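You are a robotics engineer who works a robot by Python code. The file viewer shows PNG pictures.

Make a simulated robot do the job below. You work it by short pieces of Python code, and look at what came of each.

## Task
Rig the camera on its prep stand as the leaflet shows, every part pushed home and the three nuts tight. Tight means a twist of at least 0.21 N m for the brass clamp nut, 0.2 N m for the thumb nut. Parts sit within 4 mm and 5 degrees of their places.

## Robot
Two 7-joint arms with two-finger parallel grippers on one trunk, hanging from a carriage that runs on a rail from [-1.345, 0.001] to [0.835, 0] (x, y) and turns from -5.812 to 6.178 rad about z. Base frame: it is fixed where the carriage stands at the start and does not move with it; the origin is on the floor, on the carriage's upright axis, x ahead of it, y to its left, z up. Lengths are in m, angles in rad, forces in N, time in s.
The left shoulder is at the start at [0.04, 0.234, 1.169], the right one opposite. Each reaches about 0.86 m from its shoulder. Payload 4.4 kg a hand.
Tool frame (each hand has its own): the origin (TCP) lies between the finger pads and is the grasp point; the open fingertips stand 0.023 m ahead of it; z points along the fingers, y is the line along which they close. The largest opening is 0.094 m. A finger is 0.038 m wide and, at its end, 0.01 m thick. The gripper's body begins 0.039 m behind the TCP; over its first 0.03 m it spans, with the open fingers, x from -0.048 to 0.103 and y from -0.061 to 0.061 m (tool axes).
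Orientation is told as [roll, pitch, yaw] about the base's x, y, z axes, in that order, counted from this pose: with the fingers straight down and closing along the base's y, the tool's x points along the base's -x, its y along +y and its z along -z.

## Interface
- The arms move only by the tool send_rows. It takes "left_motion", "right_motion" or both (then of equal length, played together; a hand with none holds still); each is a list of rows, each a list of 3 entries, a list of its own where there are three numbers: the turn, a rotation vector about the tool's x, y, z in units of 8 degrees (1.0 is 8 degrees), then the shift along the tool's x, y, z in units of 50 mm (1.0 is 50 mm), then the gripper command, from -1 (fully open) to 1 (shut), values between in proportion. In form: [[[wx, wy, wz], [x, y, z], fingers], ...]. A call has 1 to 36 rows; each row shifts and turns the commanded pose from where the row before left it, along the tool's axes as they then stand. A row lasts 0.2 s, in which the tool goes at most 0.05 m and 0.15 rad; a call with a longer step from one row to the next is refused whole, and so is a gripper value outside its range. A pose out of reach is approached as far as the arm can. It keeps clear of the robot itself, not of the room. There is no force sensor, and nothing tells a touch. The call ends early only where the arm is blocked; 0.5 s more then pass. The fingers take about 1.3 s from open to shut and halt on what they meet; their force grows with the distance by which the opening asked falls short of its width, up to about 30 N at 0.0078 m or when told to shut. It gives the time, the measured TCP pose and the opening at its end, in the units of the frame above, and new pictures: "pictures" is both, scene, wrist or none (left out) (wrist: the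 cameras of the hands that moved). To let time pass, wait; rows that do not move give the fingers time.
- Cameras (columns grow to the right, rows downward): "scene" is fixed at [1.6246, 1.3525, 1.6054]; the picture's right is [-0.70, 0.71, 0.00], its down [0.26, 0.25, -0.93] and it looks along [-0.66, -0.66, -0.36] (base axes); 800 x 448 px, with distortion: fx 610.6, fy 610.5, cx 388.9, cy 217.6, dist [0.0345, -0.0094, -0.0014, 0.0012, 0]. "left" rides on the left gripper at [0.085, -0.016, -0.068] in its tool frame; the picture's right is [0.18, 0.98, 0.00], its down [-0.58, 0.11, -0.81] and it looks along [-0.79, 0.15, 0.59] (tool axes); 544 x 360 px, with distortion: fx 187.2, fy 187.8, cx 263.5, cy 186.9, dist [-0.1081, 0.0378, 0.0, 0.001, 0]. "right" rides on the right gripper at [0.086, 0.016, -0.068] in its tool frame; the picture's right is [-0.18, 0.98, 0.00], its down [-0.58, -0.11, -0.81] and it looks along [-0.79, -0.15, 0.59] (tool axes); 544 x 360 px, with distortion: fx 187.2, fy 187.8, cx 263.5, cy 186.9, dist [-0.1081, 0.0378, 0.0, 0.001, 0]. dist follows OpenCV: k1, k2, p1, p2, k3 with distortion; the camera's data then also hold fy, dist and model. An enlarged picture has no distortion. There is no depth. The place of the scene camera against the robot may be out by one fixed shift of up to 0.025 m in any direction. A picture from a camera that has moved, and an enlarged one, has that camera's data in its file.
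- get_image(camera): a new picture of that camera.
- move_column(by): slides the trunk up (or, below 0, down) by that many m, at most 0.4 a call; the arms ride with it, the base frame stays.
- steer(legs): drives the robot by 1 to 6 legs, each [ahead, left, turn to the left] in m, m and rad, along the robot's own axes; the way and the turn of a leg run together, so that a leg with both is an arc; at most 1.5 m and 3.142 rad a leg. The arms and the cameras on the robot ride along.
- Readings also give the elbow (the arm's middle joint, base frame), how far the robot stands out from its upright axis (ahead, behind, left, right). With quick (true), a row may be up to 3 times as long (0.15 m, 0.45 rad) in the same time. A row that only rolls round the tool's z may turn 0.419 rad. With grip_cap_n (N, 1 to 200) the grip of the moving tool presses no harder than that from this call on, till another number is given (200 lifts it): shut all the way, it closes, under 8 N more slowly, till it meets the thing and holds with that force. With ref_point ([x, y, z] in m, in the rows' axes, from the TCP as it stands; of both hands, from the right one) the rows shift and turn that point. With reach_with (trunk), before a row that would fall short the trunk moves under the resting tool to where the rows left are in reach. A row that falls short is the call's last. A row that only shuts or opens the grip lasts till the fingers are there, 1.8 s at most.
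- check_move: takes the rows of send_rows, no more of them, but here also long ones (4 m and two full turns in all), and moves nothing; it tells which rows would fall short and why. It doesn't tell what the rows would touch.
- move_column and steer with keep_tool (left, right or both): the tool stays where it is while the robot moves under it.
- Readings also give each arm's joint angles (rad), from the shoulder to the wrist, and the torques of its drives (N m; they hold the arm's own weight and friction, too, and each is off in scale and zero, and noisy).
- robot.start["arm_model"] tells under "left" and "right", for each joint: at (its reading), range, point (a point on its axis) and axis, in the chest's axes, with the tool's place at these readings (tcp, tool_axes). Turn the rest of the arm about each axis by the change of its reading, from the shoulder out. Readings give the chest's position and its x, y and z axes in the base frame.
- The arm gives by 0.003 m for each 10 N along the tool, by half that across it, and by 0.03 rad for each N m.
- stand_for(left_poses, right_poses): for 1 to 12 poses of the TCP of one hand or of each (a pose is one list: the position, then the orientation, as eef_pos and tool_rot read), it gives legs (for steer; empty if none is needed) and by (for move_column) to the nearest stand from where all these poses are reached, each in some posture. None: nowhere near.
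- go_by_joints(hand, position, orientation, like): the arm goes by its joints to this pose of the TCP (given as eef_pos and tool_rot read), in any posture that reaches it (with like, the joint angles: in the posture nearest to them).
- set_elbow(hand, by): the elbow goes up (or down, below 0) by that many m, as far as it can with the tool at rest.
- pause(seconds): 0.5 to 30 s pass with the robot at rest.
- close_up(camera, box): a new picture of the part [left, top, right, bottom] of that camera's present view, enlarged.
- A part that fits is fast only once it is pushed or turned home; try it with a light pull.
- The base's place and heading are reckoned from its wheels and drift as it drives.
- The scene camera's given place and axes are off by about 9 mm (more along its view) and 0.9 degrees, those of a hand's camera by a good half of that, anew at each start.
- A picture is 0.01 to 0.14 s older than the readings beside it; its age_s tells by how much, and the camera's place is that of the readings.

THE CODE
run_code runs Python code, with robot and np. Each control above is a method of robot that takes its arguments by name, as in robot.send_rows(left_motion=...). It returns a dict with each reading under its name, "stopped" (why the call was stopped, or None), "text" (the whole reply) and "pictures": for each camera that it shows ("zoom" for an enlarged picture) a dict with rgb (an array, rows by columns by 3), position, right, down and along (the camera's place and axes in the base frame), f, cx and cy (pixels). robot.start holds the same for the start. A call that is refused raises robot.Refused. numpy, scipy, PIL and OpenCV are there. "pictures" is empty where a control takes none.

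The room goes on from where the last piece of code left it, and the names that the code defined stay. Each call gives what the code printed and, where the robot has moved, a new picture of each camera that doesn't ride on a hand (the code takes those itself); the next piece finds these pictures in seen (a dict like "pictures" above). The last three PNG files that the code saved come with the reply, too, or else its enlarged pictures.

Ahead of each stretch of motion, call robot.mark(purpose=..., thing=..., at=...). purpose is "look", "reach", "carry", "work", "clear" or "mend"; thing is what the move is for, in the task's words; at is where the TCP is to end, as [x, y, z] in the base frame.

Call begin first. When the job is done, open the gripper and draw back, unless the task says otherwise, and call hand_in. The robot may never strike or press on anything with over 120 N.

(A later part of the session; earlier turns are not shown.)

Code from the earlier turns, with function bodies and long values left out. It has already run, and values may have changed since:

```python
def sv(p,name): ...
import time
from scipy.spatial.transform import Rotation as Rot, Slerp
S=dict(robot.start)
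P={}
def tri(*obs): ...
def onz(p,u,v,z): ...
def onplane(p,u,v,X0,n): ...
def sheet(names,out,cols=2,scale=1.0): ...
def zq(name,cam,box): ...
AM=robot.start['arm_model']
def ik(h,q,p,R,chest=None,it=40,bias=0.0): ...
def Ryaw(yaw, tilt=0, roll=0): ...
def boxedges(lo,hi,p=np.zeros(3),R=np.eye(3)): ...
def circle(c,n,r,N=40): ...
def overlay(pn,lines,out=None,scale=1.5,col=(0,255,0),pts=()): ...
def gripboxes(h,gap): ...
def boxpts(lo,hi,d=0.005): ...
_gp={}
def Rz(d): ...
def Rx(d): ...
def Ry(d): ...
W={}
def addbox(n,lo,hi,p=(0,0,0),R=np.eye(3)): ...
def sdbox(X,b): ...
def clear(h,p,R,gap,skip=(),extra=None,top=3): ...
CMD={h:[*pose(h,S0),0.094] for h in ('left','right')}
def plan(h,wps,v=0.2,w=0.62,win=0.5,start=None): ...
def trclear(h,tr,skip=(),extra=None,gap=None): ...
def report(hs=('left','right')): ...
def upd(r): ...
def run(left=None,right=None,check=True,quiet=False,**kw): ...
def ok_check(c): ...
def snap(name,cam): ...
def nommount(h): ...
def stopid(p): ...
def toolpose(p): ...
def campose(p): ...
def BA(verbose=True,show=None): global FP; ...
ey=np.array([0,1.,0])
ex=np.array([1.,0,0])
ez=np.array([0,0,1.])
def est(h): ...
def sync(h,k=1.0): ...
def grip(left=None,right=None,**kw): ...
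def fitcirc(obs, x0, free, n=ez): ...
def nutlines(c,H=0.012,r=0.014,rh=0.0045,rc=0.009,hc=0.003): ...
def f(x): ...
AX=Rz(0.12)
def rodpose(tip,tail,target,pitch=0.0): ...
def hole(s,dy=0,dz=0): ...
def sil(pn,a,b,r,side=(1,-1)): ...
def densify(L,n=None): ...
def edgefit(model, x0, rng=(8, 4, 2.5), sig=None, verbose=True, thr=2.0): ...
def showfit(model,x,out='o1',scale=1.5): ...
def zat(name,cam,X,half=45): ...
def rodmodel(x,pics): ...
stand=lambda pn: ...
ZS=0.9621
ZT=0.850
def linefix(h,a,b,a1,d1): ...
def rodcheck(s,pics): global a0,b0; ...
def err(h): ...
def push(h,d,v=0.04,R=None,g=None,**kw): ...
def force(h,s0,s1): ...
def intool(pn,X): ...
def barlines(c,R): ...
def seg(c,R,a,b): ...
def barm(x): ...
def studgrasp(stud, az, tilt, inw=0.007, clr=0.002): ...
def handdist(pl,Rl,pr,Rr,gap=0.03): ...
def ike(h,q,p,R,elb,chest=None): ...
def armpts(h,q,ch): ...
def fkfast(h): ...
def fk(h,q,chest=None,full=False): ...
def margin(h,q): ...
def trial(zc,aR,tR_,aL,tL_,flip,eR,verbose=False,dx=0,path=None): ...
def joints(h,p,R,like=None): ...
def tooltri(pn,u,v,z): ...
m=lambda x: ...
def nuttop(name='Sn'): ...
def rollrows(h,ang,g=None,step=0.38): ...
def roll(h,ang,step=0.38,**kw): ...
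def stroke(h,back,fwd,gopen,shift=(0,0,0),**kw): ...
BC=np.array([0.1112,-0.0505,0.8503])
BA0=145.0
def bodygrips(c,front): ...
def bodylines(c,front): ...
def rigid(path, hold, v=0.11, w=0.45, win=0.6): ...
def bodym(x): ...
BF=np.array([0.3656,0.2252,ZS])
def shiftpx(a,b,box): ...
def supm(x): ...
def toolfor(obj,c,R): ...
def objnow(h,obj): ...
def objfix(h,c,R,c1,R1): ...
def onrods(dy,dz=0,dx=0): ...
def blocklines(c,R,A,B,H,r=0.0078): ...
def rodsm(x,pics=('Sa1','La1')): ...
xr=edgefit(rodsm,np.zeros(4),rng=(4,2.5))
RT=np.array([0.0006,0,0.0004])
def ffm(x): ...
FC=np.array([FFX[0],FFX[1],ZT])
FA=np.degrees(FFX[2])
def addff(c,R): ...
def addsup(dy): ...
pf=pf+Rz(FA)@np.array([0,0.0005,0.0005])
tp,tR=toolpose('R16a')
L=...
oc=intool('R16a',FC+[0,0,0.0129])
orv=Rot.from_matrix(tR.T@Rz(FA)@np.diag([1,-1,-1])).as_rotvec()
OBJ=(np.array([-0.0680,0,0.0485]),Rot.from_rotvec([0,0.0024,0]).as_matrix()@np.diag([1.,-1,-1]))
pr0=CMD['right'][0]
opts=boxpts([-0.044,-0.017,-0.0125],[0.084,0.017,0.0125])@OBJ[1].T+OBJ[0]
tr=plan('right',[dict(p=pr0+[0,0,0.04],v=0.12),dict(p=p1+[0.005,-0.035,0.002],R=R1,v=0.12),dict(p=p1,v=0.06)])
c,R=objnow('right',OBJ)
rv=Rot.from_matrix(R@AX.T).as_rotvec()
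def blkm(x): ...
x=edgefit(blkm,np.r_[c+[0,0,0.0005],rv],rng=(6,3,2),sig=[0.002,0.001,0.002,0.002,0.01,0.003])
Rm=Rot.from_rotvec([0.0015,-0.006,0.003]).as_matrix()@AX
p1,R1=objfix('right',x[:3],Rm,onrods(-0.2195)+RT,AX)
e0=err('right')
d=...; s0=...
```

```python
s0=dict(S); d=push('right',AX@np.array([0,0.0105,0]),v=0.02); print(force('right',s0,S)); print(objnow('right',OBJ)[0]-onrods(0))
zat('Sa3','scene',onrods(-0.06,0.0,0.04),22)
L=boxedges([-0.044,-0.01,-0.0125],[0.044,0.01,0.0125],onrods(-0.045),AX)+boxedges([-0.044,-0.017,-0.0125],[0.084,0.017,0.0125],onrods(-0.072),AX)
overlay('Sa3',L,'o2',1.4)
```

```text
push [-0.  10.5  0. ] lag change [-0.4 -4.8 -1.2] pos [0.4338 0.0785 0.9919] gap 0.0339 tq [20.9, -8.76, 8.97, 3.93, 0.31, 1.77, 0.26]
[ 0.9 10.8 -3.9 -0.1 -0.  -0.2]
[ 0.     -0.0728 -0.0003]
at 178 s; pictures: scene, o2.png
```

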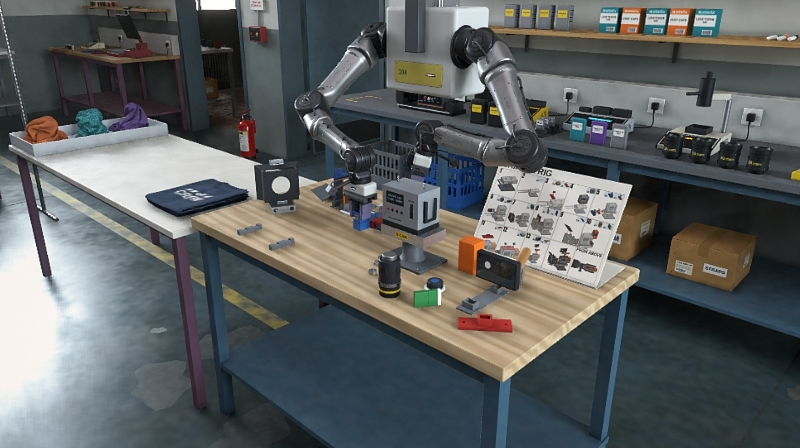

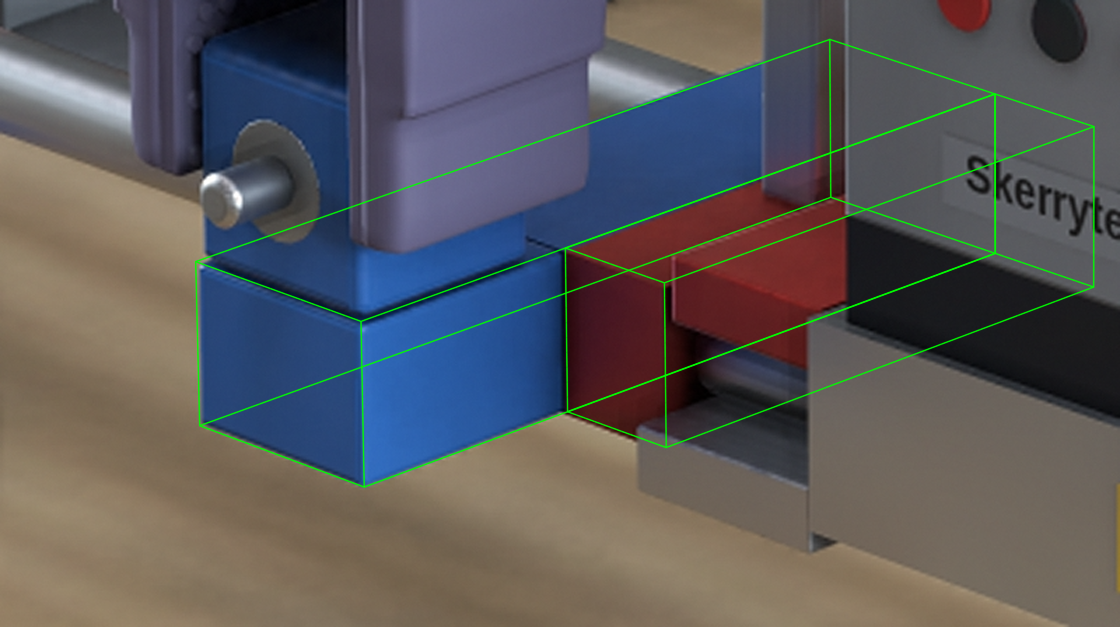

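```python
addsup(-0.045); addff(onrods(-0.072,-0.0125),AX)
# mount ring in the body frame, from R12a (body pose then) and R11b/R11a
cB=np.array([0.3645,0.2257,0.9805]); RB=Rot.from_rotvec([0.0097,0.0068,0.007]).as_matrix()@Rz(270.12)
def ringm(x):
    zc,L,ro,ri=x[:4]; o=[]
    for pn,c,R in (('R12a',cB,RB),('R11b',BC,Rz(BA0))):
        t=np.linspace(0,2*np.pi,49)
        for r in (ro,ri): o.append((pn,c+np.c_[0*t+0.07+L,x[4]+r*np.cos(t),zc+r*np.sin(t)]@R.T))
        t=np.linspace(0.5,2.6,12); o.append((pn,c+np.c_[0*t+0.07,x[4]+(ro+0.001)*np.cos(t),zc+(ro+0.001)*np.sin(t)]@R.T))
    return o
x=edgefit(ringm,[0.066,0.017,0.030,0.021,0],rng=(14,7,3)); showfit(ringm,x,'o1',1.5); RING=x.copy()
zq('Slens2','scene',[368,248,412,302]); zq('Swh','scene',[412,272,456,312]); sheet(['Slens2','Swh'],'sh1')
print(P['Slens2']['f'],P['Swh']['f'])
```

```text
fit [ 0.0659  0.0173  0.03    0.0193 -0.0003] med|r| [0.2, 0.6, 0.9, 2.1, 0.8, 0.6]
5059.4 6846.9
at 178 s; pictures: o1.png, sh1.png
```

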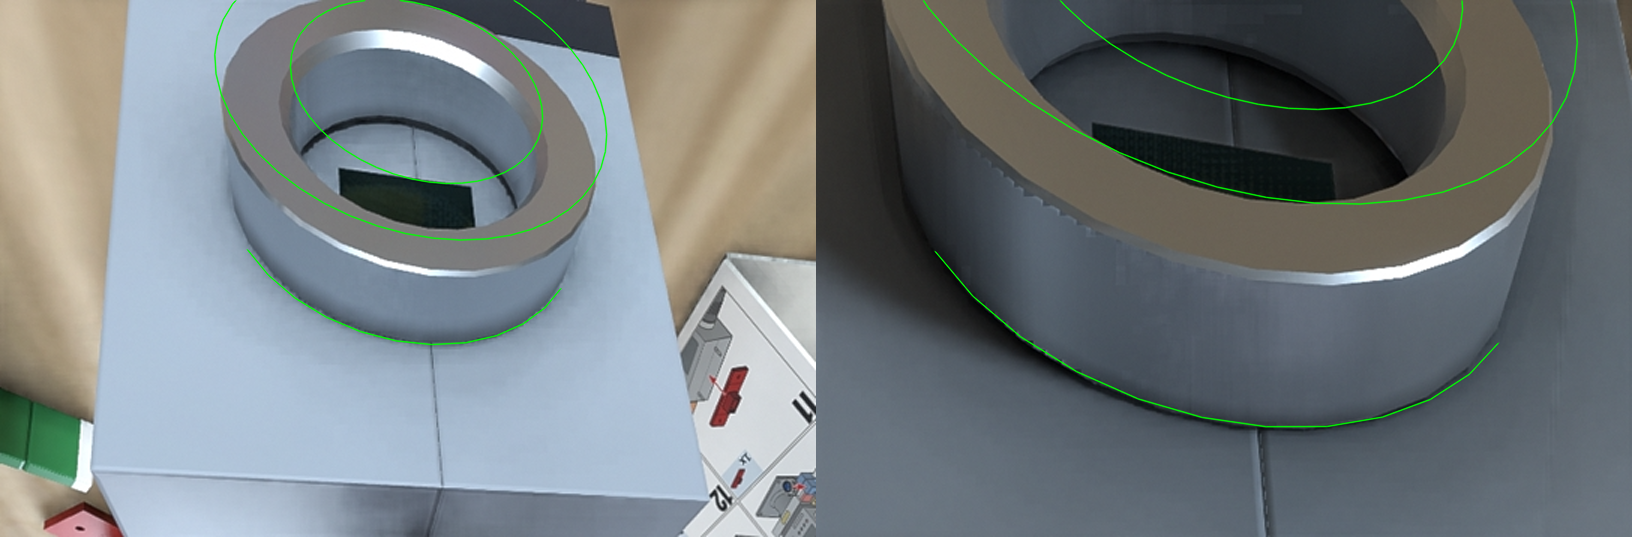

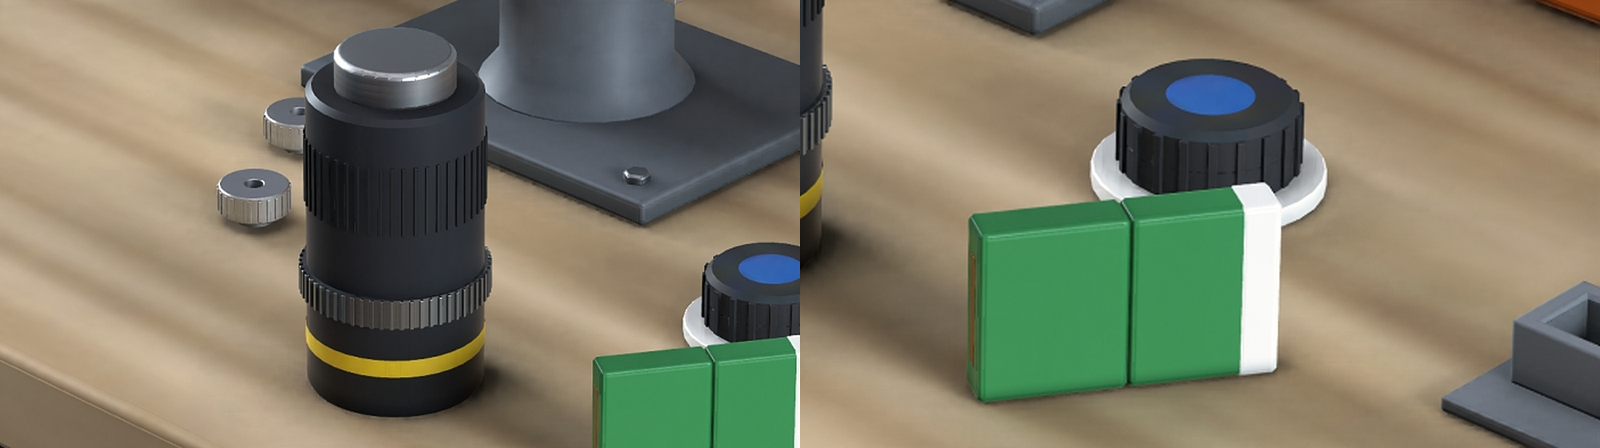

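```python
x=edgefit(ringm,[0.066,0.0125,0.029,0.0205,0],rng=(10,5,3)); showfit(ringm,x,'o1',1.3); RING=x.copy()
def arc(pn,c,r,a0,a1,n=ez,N=14):
    C,_=campose(P[pn]); w=C-c; n=np.array(n,float); w=w-n*(w@n); w/=np.linalg.norm(w); b=np.cross(n,w); t=np.radians(np.linspace(a0,a1,N))[:,None]
    return c+r*(np.cos(t)*w+np.sin(t)*b)
def lensm(x):
    c=np.array([x[0],x[1],ZT]); r,rb,H,Hs=x[2:6]; o=[]
    for pn in ('Slens2','L0b'):
        o+=[(pn,L) for L in sil(pn,c+ez*0.045,c+ez*0.062,r)]+[(pn,L) for L in sil(pn,c+ez*0.002,c+ez*0.028,r)]
        o.append((pn,arc(pn,c,r,-60,60))); o.append((pn,arc(pn,c+ez*(H-0.0005),rb-0.001,110,250)))
    o+=[('Slens2',L) for L in sil('Slens2',c+ez*(Hs+0.002),c+ez*(H-0.002),rb)]; o.append(('Slens2',arc('Slens2',c+ez*Hs,rb,-70,70)))
    return o
x=edgefit(lensm,[0.568,0.334,0.028,0.019,0.117,0.105],rng=(8,4,2.5)); LENS=x.copy()
def whm(x):
    c=np.array([x[0],x[1],ZT]); rd,rk,H,hd=x[2:6]; o=[]
    for pn in ('Swh','L5f','L0b'):
        o.append((pn,arc(pn,c+ez*H,x[6],0,360,N=24)))
    o+=[('Swh',L) for L in sil('Swh',c+ez*0.008,c+ez*0.02,rk)]; o.append(('Swh',arc('Swh',c+ez*hd,rd,75,120))); o.append(('Swh',arc('Swh',c+ez*hd,rd,-120,-75)))
    o.append(('Swh',arc('Swh',c,rd,45,80))); o.append(('L5f',arc('L5f',c,rd,-70,70))); o.append(('Swh',arc('Swh',c+ez*H,rk-0.002,120,240)))
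    return o
xw=edgefit(whm,[0.46,0.4023,0.028,0.022,0.0238,0.004,0.011],rng=(6,4,2.5)); WHEEL=xw.copy()
showfit(lambda _:lensm(x)+whm(xw),None,'o2',1.1)
for v in (300,328,358,377): print(v,onplane('Slens2',395,v,np.array([x[0],x[1],ZT])+0.029*np.array([0.72,0.694,0]),np.array([0.72,0.694,0]))[2]-ZT)
```

```text
fit [ 0.0661  0.0122  0.0296  0.0215 -0.    ] med|r| [0.6, 1.3, 0.9, 0.5, 0.4, 0.5]
fit [0.5686 0.3338 0.0289 0.0197 0.117  0.1054] med|r| [0.0, 0.4, 0.3, 0.4, 1.1, 0.5, 1.4, 1.1, 0.9, 0.7, 1.9, 0.5, 0.2, 0.1, 0.4]
fit [0.4604 0.4027 0.0288 0.0229 0.024  0.0047 0.011 ] med|r| [0.3, 0.0, 0.5, 0.3, 0.2, 0.2, 0.2, 0.9, 0.4, 1.7]
300 0.04236035297923535
328 0.03237477638504238
358 0.021627748553277426
377 0.014795355638880792
at 178 s; pictures: o1.png, o2.png
```

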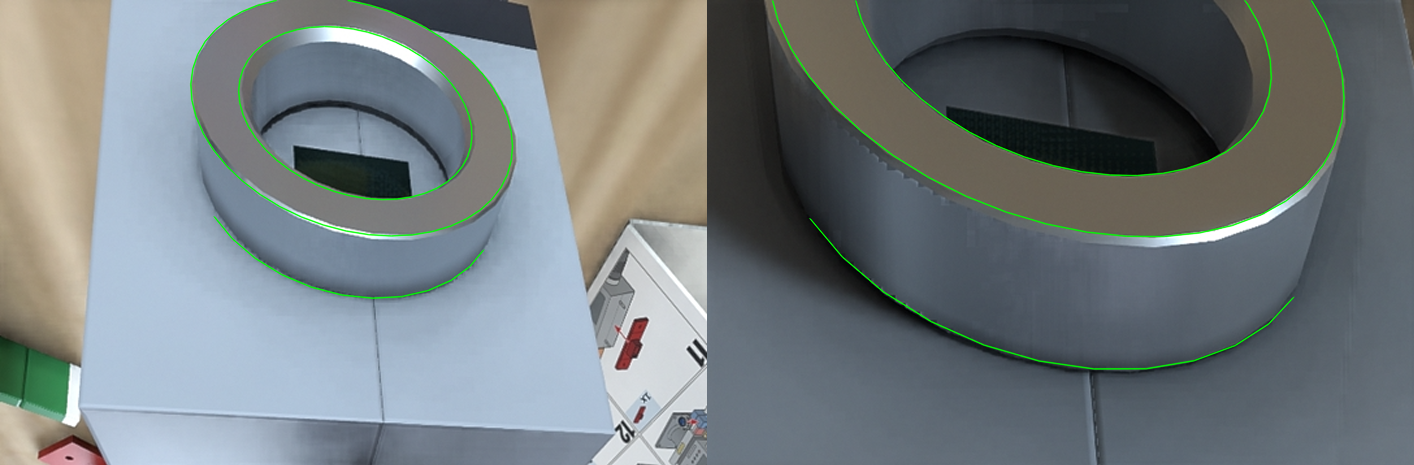

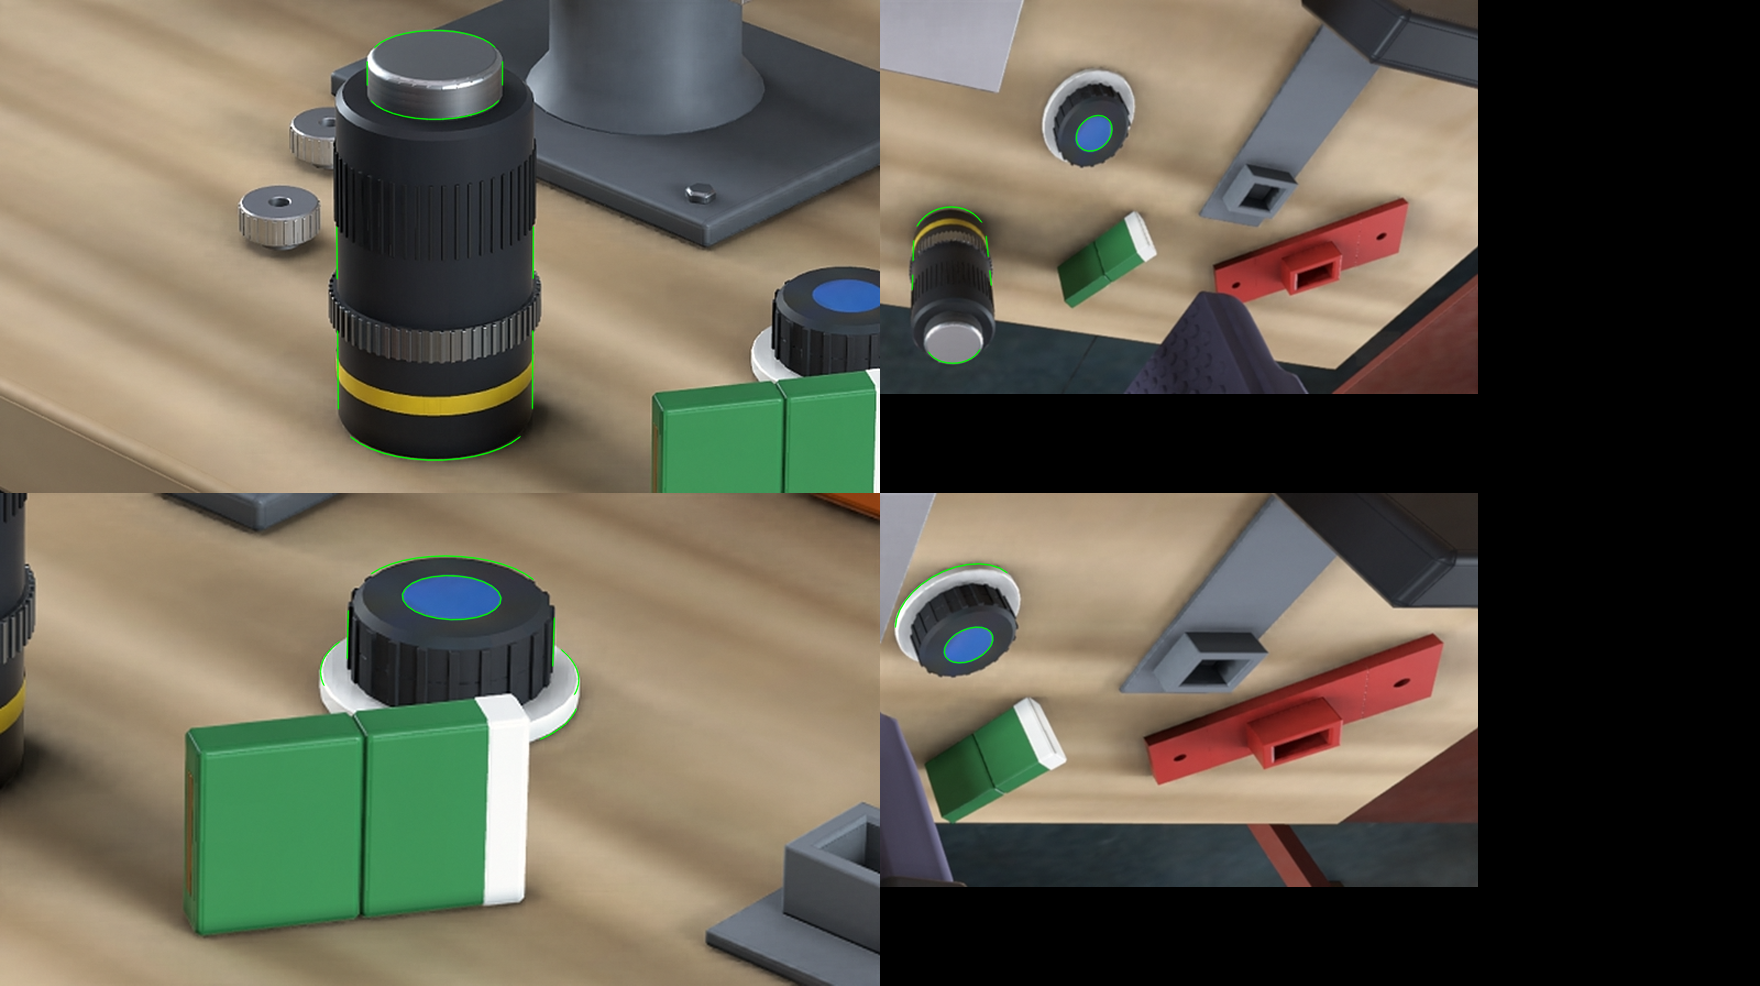

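```python
for n,o in dict(mon_a=(('Smon',274,142),('L0c',186,193)),mon_b=(('Smon',294,133),('L0c',214,149)),mon_c=(('Smon',494,215),('L0c',389,239)),mon_d=(('Smon',516,205),('L0c',425,202)),
    card_w=(('Swh',1262-800,184),('L5f',683-544,546-358)),card_w2=(('Swh',1280-800,197),('L5f',712-544,598-358)),card_g=(('Swh',985-800,235),('L5f',608-544,657-358)),
    handle_end=(('Smon',548,143),('L1d',982-544,582-358)),handle_sock=(('L0c',420,90),('L1d',776-544,662-358)),batt1=(('Smon',165,250),('L3d',704-544,463-358))).items(): print(n,*tri(*o))
print('handle foot',onz('Smon',520,335,ZT),onz('L1d',838-544,527-358,ZT),onz('L1d',808-544,535-358,ZT))
```

```text
mon_a [0.3752 0.4781 0.96  ] [0.02 0.02]
mon_b [0.3573 0.4768 0.9587] [0.11 0.11]
mon_c [0.3742 0.6018 0.9605] [0.12 0.12]
mon_d [0.3565 0.6016 0.9592] [0.93 0.93]
card_w [0.4937 0.4479 0.8779] [0.98 0.98]
card_w2 [0.5203 0.4736 0.8935] [0.02 0.02]
card_g [0.5813 0.4356 0.8931] [0.74 0.74]
handle_end [0.2007 0.526  0.9202] [1.51 1.51]
handle_sock [0.3248 0.5709 0.9334] [1.02 1.02]
batt1 [0.325  0.3781 0.8524] [0.64 0.64]
handle foot [0.2769 0.5631 0.85  ] [0.2608 0.5496 0.85  ] [0.2796 0.5489 0.85  ]
at 178 s; pictures: none, as the robot has not moved
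```

```python
addbox('mon',[0.354,0.474,0.85],[0.378,0.605,0.962]); addbox('handle',[-0.075,-0.016,0],[0.08,0.016,0.086],[0.265,0.549,ZT],Rz(20))
addbox('batt',[0.255,0.372,0.85],[0.327,0.436,0.947]); addbox('card',[-0.037,-0.006,0],[0.037,0.006,0.045],[0.549,0.452,ZT],Rz(-34))
addbox('holder',[0.35,0.513,0.85],[0.512,0.565,0.868]); addbox('plate',[-0.066,-0.024,0],[0.066,0.024,0.03],[0.529,0.620,ZT],Rz(128))
LC=np.array([LENS[0],LENS[1],ZT]); WC=np.array([WHEEL[0],WHEEL[1],ZT]); addbox('lens',[-0.029,-0.029,0],[0.029,0.029,0.117],LC); addbox('wheel',[-0.029,-0.029,0],[0.029,0.029,0.005],WC)
addbox('body_v',[-0.083,-0.031,0.03],[0.0822,0.031,0.098],BF,Rz(270.12))
def armclear(h,q,ch=None):
    pp,RR,pts,axs=fk(h,q,ch,True)
    X=np.vstack([np.linspace(pts[1],pts[3],10),np.linspace(pts[3],pts[5],16)]); r=np.r_[np.full(8,0.06),np.full(4,0.072),np.linspace(0.058,0.042,14)]
    return min(((sdbox(X,b)-r).min(),n) for n,b in W.items())
def simpath(h,wps,q=None,dz=0,gap=0.05,skip=(),verbose=False,extra=None):
    ch=(np.array(S['chest position'])+[0,0,dz],np.array(S['chest axes']).T)
    q=np.array(S[h+'_joint angles'] if q is None else q); p,R=fk(h,q,ch); em=0; mj=9; ac=(9,''); m6=9; trav=0
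    for (p1,R1) in wps:
        p1=np.array(p1,float); rv=Rot.from_matrix(R.T@R1).as_rotvec(); n=int(max(np.linalg.norm(p1-p)/0.04,np.linalg.norm(rv)/0.13))+1
        for s in np.linspace(0,1,n+1)[1:]:
            q0=q; q,e=ik(h,q,p+s*(p1-p),R@Rot.from_rotvec(s*rv).as_matrix(),ch,it=15); em=max(em,e); mj=min(mj,margin(h,q)); m6=min(m6,abs(q[5])); trav+=np.abs(q-q0).sum()
        ac=min(ac,armclear(h,q,ch)); p,R=p1,R1
        if verbose: print(np.round(p1,3),np.round(q,2),'elb',np.round(fk(h,q,ch,True)[2][3],2),'err %.4f'%em,armclear(h,q,ch))
    return q,dict(err=round(float(em),4),lim=round(float(mj),2),j6=round(float(m6),2),arm=(round(float(ac[0]),3),ac[1]),trav=round(float(trav),1))
def wheelgrasp(az,tilt):
    R=Ryaw(az-180,tilt); return WC+[0,0,0.0065]-R@np.array([-0.019,0,0.023])-Rz(az)@ex*0.004,R
SH=onrods(-0.072,0.030,0.084)  # gearbox face at the shaft
def wheelplace(az,tilt,roll):
    p,R=wheelgrasp(az,tilt); Q=AX@Rx(roll)@Ry(90)@Rz(-az); return SH+Q@(p-WC),Q@R
for tilt in (45,55):
  for az in (-90,-60,-120,-150,180,90,60):
    p,R=wheelgrasp(az,tilt); c=clear('left',p,R,0.06,skip=('wheel','table'))[0]
    q,i=simpath('left',[([0.26,0.25,1.15],Ryaw(-60,-5)),(p+[0,0,0.2],R),(p,R)],dz=-0.1)
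    print(tilt,az,c[:2],i,np.round(q,2))
```

```text
45 -90 (12.6, 'card') {'err': 0.0916, 'lim': 0.0, 'j6': 1.12, 'arm': (0.032, 'mon'), 'trav': 7.8} [ 0.62  1.   -1.11  1.17  2.15 -1.12  1.26]
45 -60 (-11.7, 'mon') {'err': 0.4287, 'lim': 0.0, 'j6': 0.5, 'arm': (-0.028, 'leaflet'), 'trav': 15.0} [ 0.05  0.8  -0.2   1.44  1.57 -1.04 -3.  ]
45 -120 (0.8, 'card') {'err': 0.0916, 'lim': 0.0, 'j6': 1.51, 'arm': (0.058, 'mon'), 'trav': 7.4} [ 0.79  0.85 -1.23  0.93  2.   -1.51  0.9 ]
45 -150 (1.1, 'card') {'err': 0.0916, 'lim': 0.0, 'j6': 1.53, 'arm': (0.064, 'lens'), 'trav': 8.2} [ 0.94  0.71 -1.45  0.78  1.85 -1.71  0.51]
45 180 (-9.1, 'lens') {'err': 0.0916, 'lim': 0.0, 'j6': 1.53, 'arm': (0.01, 'lens'), 'trav': 8.5} [ 1.03  0.64 -1.65  0.83  1.67 -1.75  0.19]
45 90 (-4.1, 'slab') {'err': 0.0916, 'lim': 0.0, 'j6': 1.53, 'arm': (-0.02, 'body'), 'trav': 8.2} [ 0.96  0.79 -1.69  1.54  0.64 -1.68 -0.56]
45 60 (-39.9, 'body') {'err': 0.0916, 'lim': 0.0, 'j6': 1.48, 'arm': (-0.04, 'body_v'), 'trav': 8.3} [ 0.89  0.91 -1.7   1.72  0.31 -1.48 -0.86]
55 -90 (7.7, 'card') {'err': 0.0916, 'lim': 0.0, 'j6': 1.23, 'arm': (0.013, 'mon'), 'trav': 8.1} [ 0.6   0.94 -1.07  1.01  2.32 -1.26  1.11]
55 -60 (-11.9, 'mon') {'err': 0.4829, 'lim': 0.0, 'j6': 0.26, 'arm': (-0.056, 'leaflet'), 'trav': 19.1} [ 0.02  0.61  0.08  1.35  1.57 -1.23 -3.  ]
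55 -120 (-2.1, 'card') {'err': 0.0916, 'lim': 0.0, 'j6': 1.53, 'arm': (0.05, 'mon'), 'trav': 8.1} [ 0.84  0.74 -1.3   0.65  2.15 -1.68  0.74]
55 -150 (-6.0, 'card') {'err': 0.0916, 'lim': 0.0, 'j6': 1.53, 'arm': (0.02, 'body'), 'trav': 9.8} [ 0.99  0.44 -1.72  0.18  2.08 -1.93  0.19]
55 180 (-9.1, 'lens') {'err': 0.0916, 'lim': 0.0, 'j6': 1.53, 'arm': (0.0, 'lens'), 'trav': 9.7} [ 1.06  0.44 -1.9   0.44  1.86 -1.88 -0.02]
55 90 (-4.1, 'slab') {'err': 0.0916, 'lim': 0.0, 'j6': 1.53, 'arm': (-0.032, 'body'), 'trav': 8.7} [ 1.05  0.7  -1.89  1.47  0.67 -1.76 -0.46]
55 60 (-39.8, 'body') {'err': 0.0916, 'lim': 0.0, 'j6': 1.53, 'arm': (-0.058, 'body'), 'trav': 8.7} [ 0.96  0.85 -1.86  1.7   0.22 -1.6  -0.73]
at 178 s; pictures: none, as the robot has not moved
```

```python
LZ=0.079; LD=0.012  # grasp height on the lens; TCP this far before the axis
def lensgrasp(az,pitch=0):
    d=Rz(az)@ex; z=d*np.cos(np.radians(pitch))-ez*np.sin(np.radians(pitch)); xx=ez-z*(ez@z); xx/=np.linalg.norm(xx); R=np.array([xx,np.cross(z,xx),z]).T
    return LC+[0,0,LZ]-z*LD,R
LF=np.array([BF[0]+0.0002,0.143,ZS+0.0661])  # ring face centre
def lensplace(az,roll,pitch=0,back=0):
    p,R=lensgrasp(az,pitch); Q=AX@Ry(-roll)@Rx(-90)@Rz(90-az)
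    return LF-AX@ey*back+Q@(p-LC-[0,0,0.1054]),Q@R
for dz in (0,-0.08):
    p,R=wheelgrasp(-92,45)
    qw,i=simpath('left',[([0.27,0.16,1.10],Ryaw(-55,-5)),([0.33,0.27,1.17],Ryaw(-30,0)),([0.44,0.38,1.12],Ryaw(45,20)),(p+[0,0,0.12],R),(p,R)],dz=dz); print('dz',dz,i,np.round(qw,2))
    for roll in (0,-30,-60,-90,30):
        p1,R1=wheelplace(-92,45,roll)
        q,i=simpath('left',[(p+[0,0,0.15],R),(p1+[0.05,0.05,0.04],R1),(p1,R1)],qw,dz=dz); print('  roll',roll,np.round(R1[:,2],2),i,np.round(q,2))
```

```text
dz 0 {'err': 0.0, 'lim': 0.05, 'j6': 1.23, 'arm': (0.04, 'mon'), 'trav': 7.3} [ 0.55  0.69 -0.89  0.66  1.96 -1.28  0.99]
  roll 0 [-0.71 -0.   -0.71] {'err': 0.072, 'lim': 0.0, 'j6': 1.17, 'arm': (0.033, 'body'), 'trav': 16.3} [ 0.78 -0.4   0.84  0.71 -0.97 -2.01  3.  ]
  roll -30 [-0.71 -0.36 -0.61] {'err': 0.0265, 'lim': 0.0, 'j6': 1.24, 'arm': (0.082, 'body'), 'trav': 10.1} [ 1.25  0.07 -2.48  0.71  2.86 -1.41  3.  ]
  roll -60 [-0.71 -0.61 -0.35] {'err': 0.0409, 'lim': 0.0, 'j6': 1.24, 'arm': (0.013, 'body'), 'trav': 8.8} [ 0.89  0.11 -1.35  0.4   2.14 -1.78  2.8 ]
  roll -90 [-0.71 -0.71  0.  ] {'err': 0.0563, 'lim': 0.0, 'j6': 1.24, 'arm': (-0.008, 'body'), 'trav': 11.0} [ 0.91  0.11 -1.77  0.33  2.82 -1.88  2.36]
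  roll 30 [-0.71  0.35 -0.61] {'err': 0.1623, 'lim': 0.0, 'j6': 1.09, 'arm': (0.063, 'body'), 'trav': 15.7} [ 0.93 -0.4   1.17  0.33 -1.54 -1.93  3.  ]
dz -0.08 {'err': 0.0357, 'lim': 0.0, 'j6': 1.18, 'arm': (0.033, 'mon'), 'trav': 7.3} [ 0.56  0.93 -1.01  1.08  2.07 -1.19  1.22]
  roll 0 [-0.71 -0.   -0.71] {'err': 0.2213, 'lim': 0.0, 'j6': 0.98, 'arm': (0.126, 'leaflet'), 'trav': 11.2} [ 1.61 -0.09 -2.57  1.07  2.86 -1.32  3.  ]
  roll -30 [-0.71 -0.36 -0.61] {'err': 0.0561, 'lim': 0.0, 'j6': 1.19, 'arm': (0.09, 'body'), 'trav': 9.2} [ 1.48  0.14 -2.51  1.04  2.86 -1.32  3.  ]
  roll -60 [-0.71 -0.61 -0.35] {'err': 0.0, 'lim': 0.0, 'j6': 1.19, 'arm': (0.007, 'body'), 'trav': 7.2} [ 1.08  0.35 -1.69  0.93  2.51 -1.56  3.  ]
  roll -90 [-0.71 -0.71  0.  ] {'err': 0.0479, 'lim': 0.0, 'j6': 1.19, 'arm': (-0.038, 'body'), 'trav': 8.2} [ 0.95  0.24 -1.54  0.62  2.68 -1.85  2.56]
  roll 30 [-0.71  0.35 -0.61] {'err': 0.1962, 'lim': 0.0, 'j6': 1.13, 'arm': (-0.027, 'body'), 'trav': 15.9} [ 0.75 -0.4   0.75  1.01 -1.53 -2.01  3.  ]
at 178 s; pictures: none, as the robot has not moved
```

```python
rng_=np.random.default_rng(0)
def iksols(h,p,R,zc,n=14,flip=None):
    ch=(np.array([0,0,zc]),np.eye(3)); lo,hi=np.array(AM[h]['range']).T; out=[]
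    for k in range(n):
        q0=np.array([rng_.uniform(0.3,1.5),rng_.uniform(0,1),rng_.uniform(-2.3,-0.8),rng_.uniform(0.6,2),rng_.uniform(-1,2.5),rng_.uniform(-1.7,-0.6),rng_.uniform(-2.8,2.8)])
        q,e=ik(h,q0,p,R,ch,it=30)
        if e<1e-4 and q[5]<0: out.append((min(margin(h,q),0.4),armclear(h,q,ch),q))
    return out
def best(h,p,R,zc,n=14):
    o=[(min(m,c[0]*8),m,c,q) for m,c,q in iksols(h,p,R,zc,n)]
    if not o: return None
    s,m,c,q=max(o,key=lambda a:a[0]); return 'lim %.2f arm %.3f %s q %s'%(m,c[0],c[1],np.round(q,2))
t0=time.time()
for tilt in (45,58):
    for h,rolls in (('left',(-60,-30,0,20)),('right',(-20,0,30,60))):
        for roll in rolls:
            p1,R1=wheelplace(-92,tilt,roll); print(tilt,h,roll,best(h,p1,R1,1.35))
print(time.time()-t0)
```

```text
45 left -60 lim 0.02 arm 0.016 body q [ 1.18  0.37 -1.84  1.    2.65 -1.5   2.98]
45 left -30 lim 0.31 arm 0.015 bstudR q [ 1.1   0.36 -1.53  1.1   2.08 -1.62 -2.69]
45 left 0 lim 0.38 arm 0.067 bstudR q [ 1.32  0.21 -1.95  1.07  2.15 -1.63 -2.37]
45 left 20 lim 0.21 arm 0.064 body q [ 1.32  0.1  -1.99  0.97  2.04 -1.8  -2.15]
45 right -20 None
45 right 0 lim 0.19 arm 0.106 ff3 q [ 1.17 -0.21 -1.67  0.55  1.92 -1.8  -2.35]
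45 right 30 lim 0.37 arm 0.126 ff3 q [ 1.07 -0.03 -1.44  0.78  1.98 -1.63 -2.63]
45 right 60 lim 0.00 arm 0.134 ff2 q [ 1.2   0.   -1.97  0.73  2.83 -1.43  3.  ]
58 left -60 lim 0.05 arm 0.025 body q [ 1.26  0.49 -1.96  1.22  2.76 -1.18  2.95]
58 left -30 lim 0.39 arm 0.041 body q [ 1.2   0.48 -1.68  1.33  2.09 -1.3  -2.62]
58 left 0 lim 0.40 arm 0.055 bstudR q [ 1.26  0.33 -1.72  1.29  1.81 -1.57 -2.19]
58 left 20 lim 0.40 arm 0.088 body q [ 1.45  0.13 -2.11  1.19  2.   -1.57 -2.07]
58 right -20 lim 0.13 arm 0.095 ff3 q [ 1.18 -0.27 -1.66  0.63  1.61 -1.87 -2.09]
58 right 0 lim 0.31 arm 0.112 ff3 q [ 1.14 -0.07 -1.5   0.92  1.63 -1.7  -2.14]
58 right 30 lim 0.40 arm 0.093 mb q [ 0.94  0.08 -1.19  1.09  1.63 -1.53 -2.42]
58 right 60 lim 0.15 arm 0.058 mb q [ 0.74  0.09 -0.89  1.06  1.73 -1.51 -2.85]
3.7567965984344482
at 178 s; pictures: none, as the robot has not moved
```

```python
addbox('wheel2',[-0.023,-0.023,0],[0.023,0.023,0.024],WC)
for az in (-15,-25,-35,-45,-60):
    for pitch in (0,6):
        p,R=lensgrasp(az,pitch); print(az,pitch,[c[:2] for c in clear('left',p,R,0.075,skip=('lens',))],[c[:2] for c in clear('left',p-R[:,2]*0.045,R,0.075,skip=('lens',))][0],best('left',p,R,1.35,10))
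for roll in (0,15,25):
    for pitch in (0,6):
        print(roll,pitch,[[c[:2] for c in clear('left',*lensplace(-35,roll,pitch,back),0.058)] for back in (0,0.016)],best('left',*lensplace(-35,roll,pitch),1.35,8))
```

```text
-15 0 [(7.9, 'wheel2'), (8.0, 'slab'), (25.0, 'wheel')] (-10.5, 'batt') lim 0.28 arm 0.017 batt q [ 1.13  0.8  -2.28  1.42 -1.16 -1.15 -0.35]
-15 6 [(7.8, 'slab'), (16.4, 'wheel2'), (24.3, 'body_v')] (-13.7, 'batt') lim 0.40 arm 0.016 slab q [ 0.94  0.92 -1.89  1.48 -1.25 -0.86 -0.5 ]
-25 0 [(6.8, 'wheel2'), (20.1, 'mon'), (25.0, 'wheel')] (-10.3, 'batt') lim 0.18 arm 0.012 mon q [ 1.18  0.79 -2.39  1.35 -1.34 -1.14 -0.17]
-25 6 [(15.9, 'wheel2'), (16.5, 'mon'), (27.3, 'batt')] (-13.3, 'batt') lim 0.40 arm 0.010 mon q [ 0.86  0.95 -1.76  1.41 -1.61 -0.72 -0.25]
-35 0 [(6.4, 'wheel2'), (24.6, 'mon'), (25.0, 'wheel')] (-11.3, 'mon') lim 0.21 arm -0.002 mon q [ 1.16  0.8  -2.36  1.25 -1.6  -1.11  0.02]
-35 6 [(15.8, 'wheel2'), (21.0, 'mon'), (33.8, 'wheel')] (-11.9, 'mon') lim 0.23 arm 0.005 mon q [ 1.2   0.84 -2.33  1.32 -1.62 -0.96 -0.  ]
-45 0 [(9.0, 'wheel2'), (12.5, 'card'), (16.0, 'holder')] (-11.7, 'mon') lim 0.16 arm 0.001 mon q [ 1.17  0.76 -2.4   1.13 -1.8  -1.17  0.21]
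-45 6 [(14.8, 'card'), (16.5, 'wheel2'), (18.4, 'mon')] (-11.9, 'mon') lim 0.30 arm 0.008 mon q [ 1.16  0.84 -2.27  1.2  -1.93 -0.97  0.23]
-60 0 [(-6.0, 'card'), (10.9, 'wheel2'), (16.0, 'holder')] (4.8, 'card') lim 0.15 arm 0.009 card q [ 1.14  0.69 -2.41  0.89 -2.07 -1.32  0.46]
-60 6 [(3.6, 'card'), (25.7, 'wheel2'), (34.9, 'holder')] (3.5, 'card') lim 0.40 arm 0.022 card q [ 1.05  0.81 -2.06  0.98 -2.43 -1.08  0.57]
0 0 [[(4.1, 'bstudF'), (6.4, 'body_v'), (7.4, 'ff3')], [(-8.6, 'ff3'), (-1.0, 'bstudF'), (12.1, 'body')]] lim 0.32 arm 0.067 bstudF q [ 1.57  0.58 -2.07  2.2   1.27 -1.18  0.11]
0 6 [[(-1.6, 'bstudF'), (0.4, 'body'), (3.2, 'body_v')], [(-7.9, 'ff3'), (-2.6, 'bstudF'), (0.4, 'body')]] lim 0.30 arm 0.060 bstudF q [ 1.51  0.66 -1.99  2.21  1.23 -1.13  0.06]
15 0 [[(2.1, 'body'), (6.4, 'body_v'), (7.4, 'ff3')], [(-2.1, 'ff3'), (2.1, 'body'), (13.2, 'bstudF')]] lim 0.20 arm 0.071 bstudF q [ 1.74  0.44 -2.33  2.32  0.91 -1.08  0.51]
15 6 [[(-8.0, 'body'), (3.7, 'body_v'), (6.4, 'ff3')], [(-8.0, 'body'), (-0.6, 'ff3'), (12.1, 'support2')]] lim 0.18 arm 0.063 bstudF q [ 1.59  0.61 -2.16  2.33  0.85 -1.13  0.36]
25 0 [[(-1.2, 'body'), (6.4, 'body_v'), (8.1, 'ff3')], [(-1.2, 'body'), (3.3, 'ff3'), (8.1, 'support2')]] lim 0.14 arm 0.068 body q [ 1.52  0.54 -2.14  2.37  0.67 -1.39  0.48]
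25 6 [[(-9.9, 'body'), (4.2, 'body_v'), (8.2, 'ff3')], [(-9.9, 'body'), (4.3, 'ff3'), (6.7, 'support2')]] lim 0.12 arm 0.062 body q [ 1.54  0.59 -2.18  2.39  0.6  -1.26  0.48]
at 178 s; pictures: none, as the robot has not moved
```

```python
def camerapts(h):
    s=1 if h=='right' else -1; mp,mR=nommount(h)
    return boxpts([-0.018,-0.0135,-0.024],[0.018,0.0135,0.002],0.004)@mR.T+mp
def wristpts():
    o=[circle([0,0,z],ez,0.036,24) for z in np.arange(-0.125,-0.096,0.007)]
    g=np.array([[np.cos(a)*np.cos(b),np.sin(a)*np.cos(b),np.sin(b)] for a in np.linspace(0,6.28,24) for b in np.linspace(-1.5,1.5,11)])
    return np.vstack(o+[g*[0.052,0.052,0.042]+[0,0,-0.162]])
def grippts(h,gap):
    k=(h,round(gap,3),2)
    if k not in _gp:
        B=gripboxes(h,gap); s=1 if h=='right' else -1
        br=np.vstack([circle(np.array([0.03,s*0.006,-0.112])*(1-t)+np.array([0.088,s*0.016,-0.078])*t,[0.86,0,0.5],0.008,8) for t in np.linspace(0,1,10)])
        _gp[k]=np.vstack([boxpts(lo,hi) for lo,hi in B[:7]]+[camerapts(h),br,wristpts()])
    return _gp[k]
tp,tR=est('right'); zat('Sg1','scene',tp+[0.03,0,0.07],50)
overlay('Sg1',boxedges([-0.018,-0.0135,-0.024],[0.018,0.0135,0.002],tp+tR@nommount('right')[0],tR@nommount('right')[1])+[circle(tp+tR@np.array([0,0,-0.162]),ez,0.052),circle(tp+tR@np.array([0,0,-0.162]),[0.7,0.7,0.4],0.042)],'o1',1.3)
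c=onrods(-0.072,-0.0125); addbox('ff3',[0.026,-0.007,0.057],[0.064,0.003,0.0955],c,AX); addbox('ff5',[0.044,0.002,0.057],[0.062,0.012,0.08],c,AX)
LD=0.015; LZ=0.082
for pitch in (-4,0):
    for az in (-18,-24): p,R=lensgrasp(az,pitch); print('pick',az,pitch,[c[:2] for c in clear('left',p,R,0.075,skip=('lens',))])
    for roll in (0,8,15): print('place',roll,pitch,[[c[:2] for c in clear('left',*lensplace(-20,roll,pitch,back),0.058)] for back in (0,0.015)])
```

```text
pick -18 -4 [(3.0, 'wheel2'), (18.3, 'slab'), (18.8, 'table')]
pick -24 -4 [(4.0, 'wheel2'), (17.8, 'wheel'), (18.8, 'table')]
place 0 -4 [[(3.9, 'body_v'), (14.0, 'ff5'), (14.4, 'body')], [(4.7, 'ff3'), (8.7, 'ff5'), (12.3, 'bstudF')]]
place 8 -4 [[(3.9, 'body_v'), (13.7, 'body'), (17.3, 'ff5')], [(4.7, 'ff3'), (13.4, 'ff5'), (13.7, 'body')]]
place 15 -4 [[(3.9, 'body_v'), (8.9, 'body'), (15.1, 'support2')], [(5.0, 'ff3'), (8.9, 'body'), (15.8, 'support2')]]
pick -18 0 [(9.0, 'wheel2'), (17.4, 'slab'), (28.0, 'wheel')]
pick -24 0 [(9.0, 'wheel2'), (28.0, 'wheel'), (28.1, 'mon')]
place 0 0 [[(3.4, 'body_v'), (10.6, 'body'), (14.3, 'ff5')], [(4.4, 'ff3'), (9.8, 'ff5'), (13.3, 'body')]]
place 8 0 [[(3.4, 'body_v'), (7.7, 'body'), (18.0, 'ff5')], [(4.4, 'ff3'), (7.7, 'body'), (14.7, 'ff5')]]
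place 15 0 [[(2.9, 'body'), (3.4, 'body_v'), (16.3, 'support2')], [(2.9, 'body'), (4.5, 'ff3'), (16.3, 'support2')]]
at 178 s; pictures: o1.png
```

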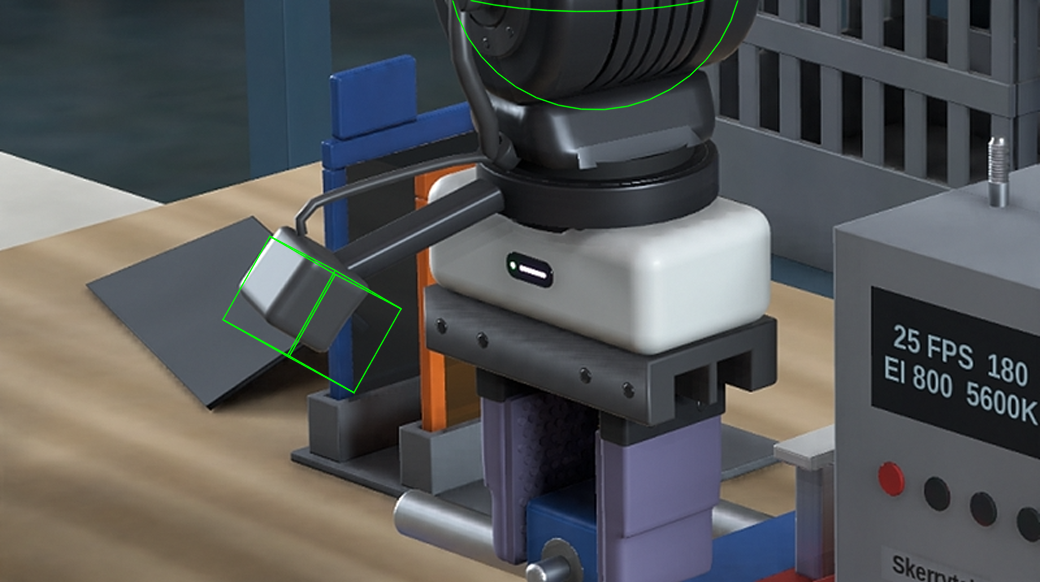

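```python
zq('Smb2','scene',[248,156,304,218]); 
h1=tri(('Smb',446,368),('R1b',953-544,85),('R15d',276,544-358)); print(h1)
h2=onz('Smb',335,381,h1[0][2]); d=h2-h1[0]; MA=np.degrees(np.arctan2(d[1],d[0])); print(h2,np.linalg.norm(d),MA)
def mbblk(x):
    c=np.array([x[0],x[1],ZT]); R=Rot.from_rotvec([0,0,x[2]]).as_matrix(); A=0.044; H=0.0253; D=x[3]; o=[]
    for a,b in (((-A,0,0),(A,0,0)),((-A,0,H),(A,0,H)),((A,0,0),(A,0,H)),((-A,0,0),(-A,0,H)),((A,0,0),(A,-D,0)),((A,-D,0),(A,-D,H))): o.append(('Smb',seg(c,R,a,b)))
    for a,b in (((-A,0,0),(A,0,0)),((-A,0,H),(0.02,0,H)),((-A,0,0),(-A,0,H))): o.append(('R15d',seg(c,R,a,b)))
    for a,b in (((-A,0,0),(-A,-D,0)),((-A,0,0),(-A,0,H)),((-A,-D,0),(-A,-D,H))): o.append(('L13d',seg(c,R,a,b)))
    for a,b in (((-A,0,0),(0,0,0)),((-A,0,0),(-A,0,H)),((-A,0,H),(0,0,H))): o.append(('R1b',seg(c,R,a,b)))
    return o
c0=(h1[0]+h2)/2
x=edgefit(mbblk,[c0[0],c0[1],np.radians(MA),0.05],rng=(8,4,2.5)); showfit(mbblk,x,'o1',1.1); MC=np.array([x[0],x[1],ZT]); MA=np.degrees(x[2]); MR=Rz(MA); print(MC,MA)
for n,o in dict(fr_bl=(('Smb',496,303),('R1b',873-544,143),('R15d',305,671-358)),hood_b=(('Smb',501,275),('L13d',728-544,467-358)),hood_t=(('Smb',487,42),('L13d',654-544,687-358))).items():
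    X,e=tri(*o); print(n,MR.T@(X-MC),e)
sv(P['Smb2'],'o2.png')
```

```text
(array([ 0.3557, -0.3748,  0.8642]), array([0.09, 0.26, 0.18]))
[ 0.4094 -0.401   0.8642] 0.05974518021870866 -26.026502485665393
fit [ 0.3814 -0.3892 -0.4584  0.0625] med|r| [1.9, 1.5, 0.5, 0.4, 0.1, 1.0, 0.2, 0.5, 0.0, 1.0, 0.3, 0.2, 0.2, 0.5, 0.0]
[ 0.3814 -0.3892  0.85  ] -26.263864842419643
fr_bl [-0.0636 -0.0255  0.0385] [0.15 0.4  0.25]
hood_b [-0.081  -0.0993  0.031 ] [1.66 1.66]
hood_t [-0.0806 -0.0988  0.1648] [0.39 0.39]
at 178 s; pictures: o1.png, o2.png
```

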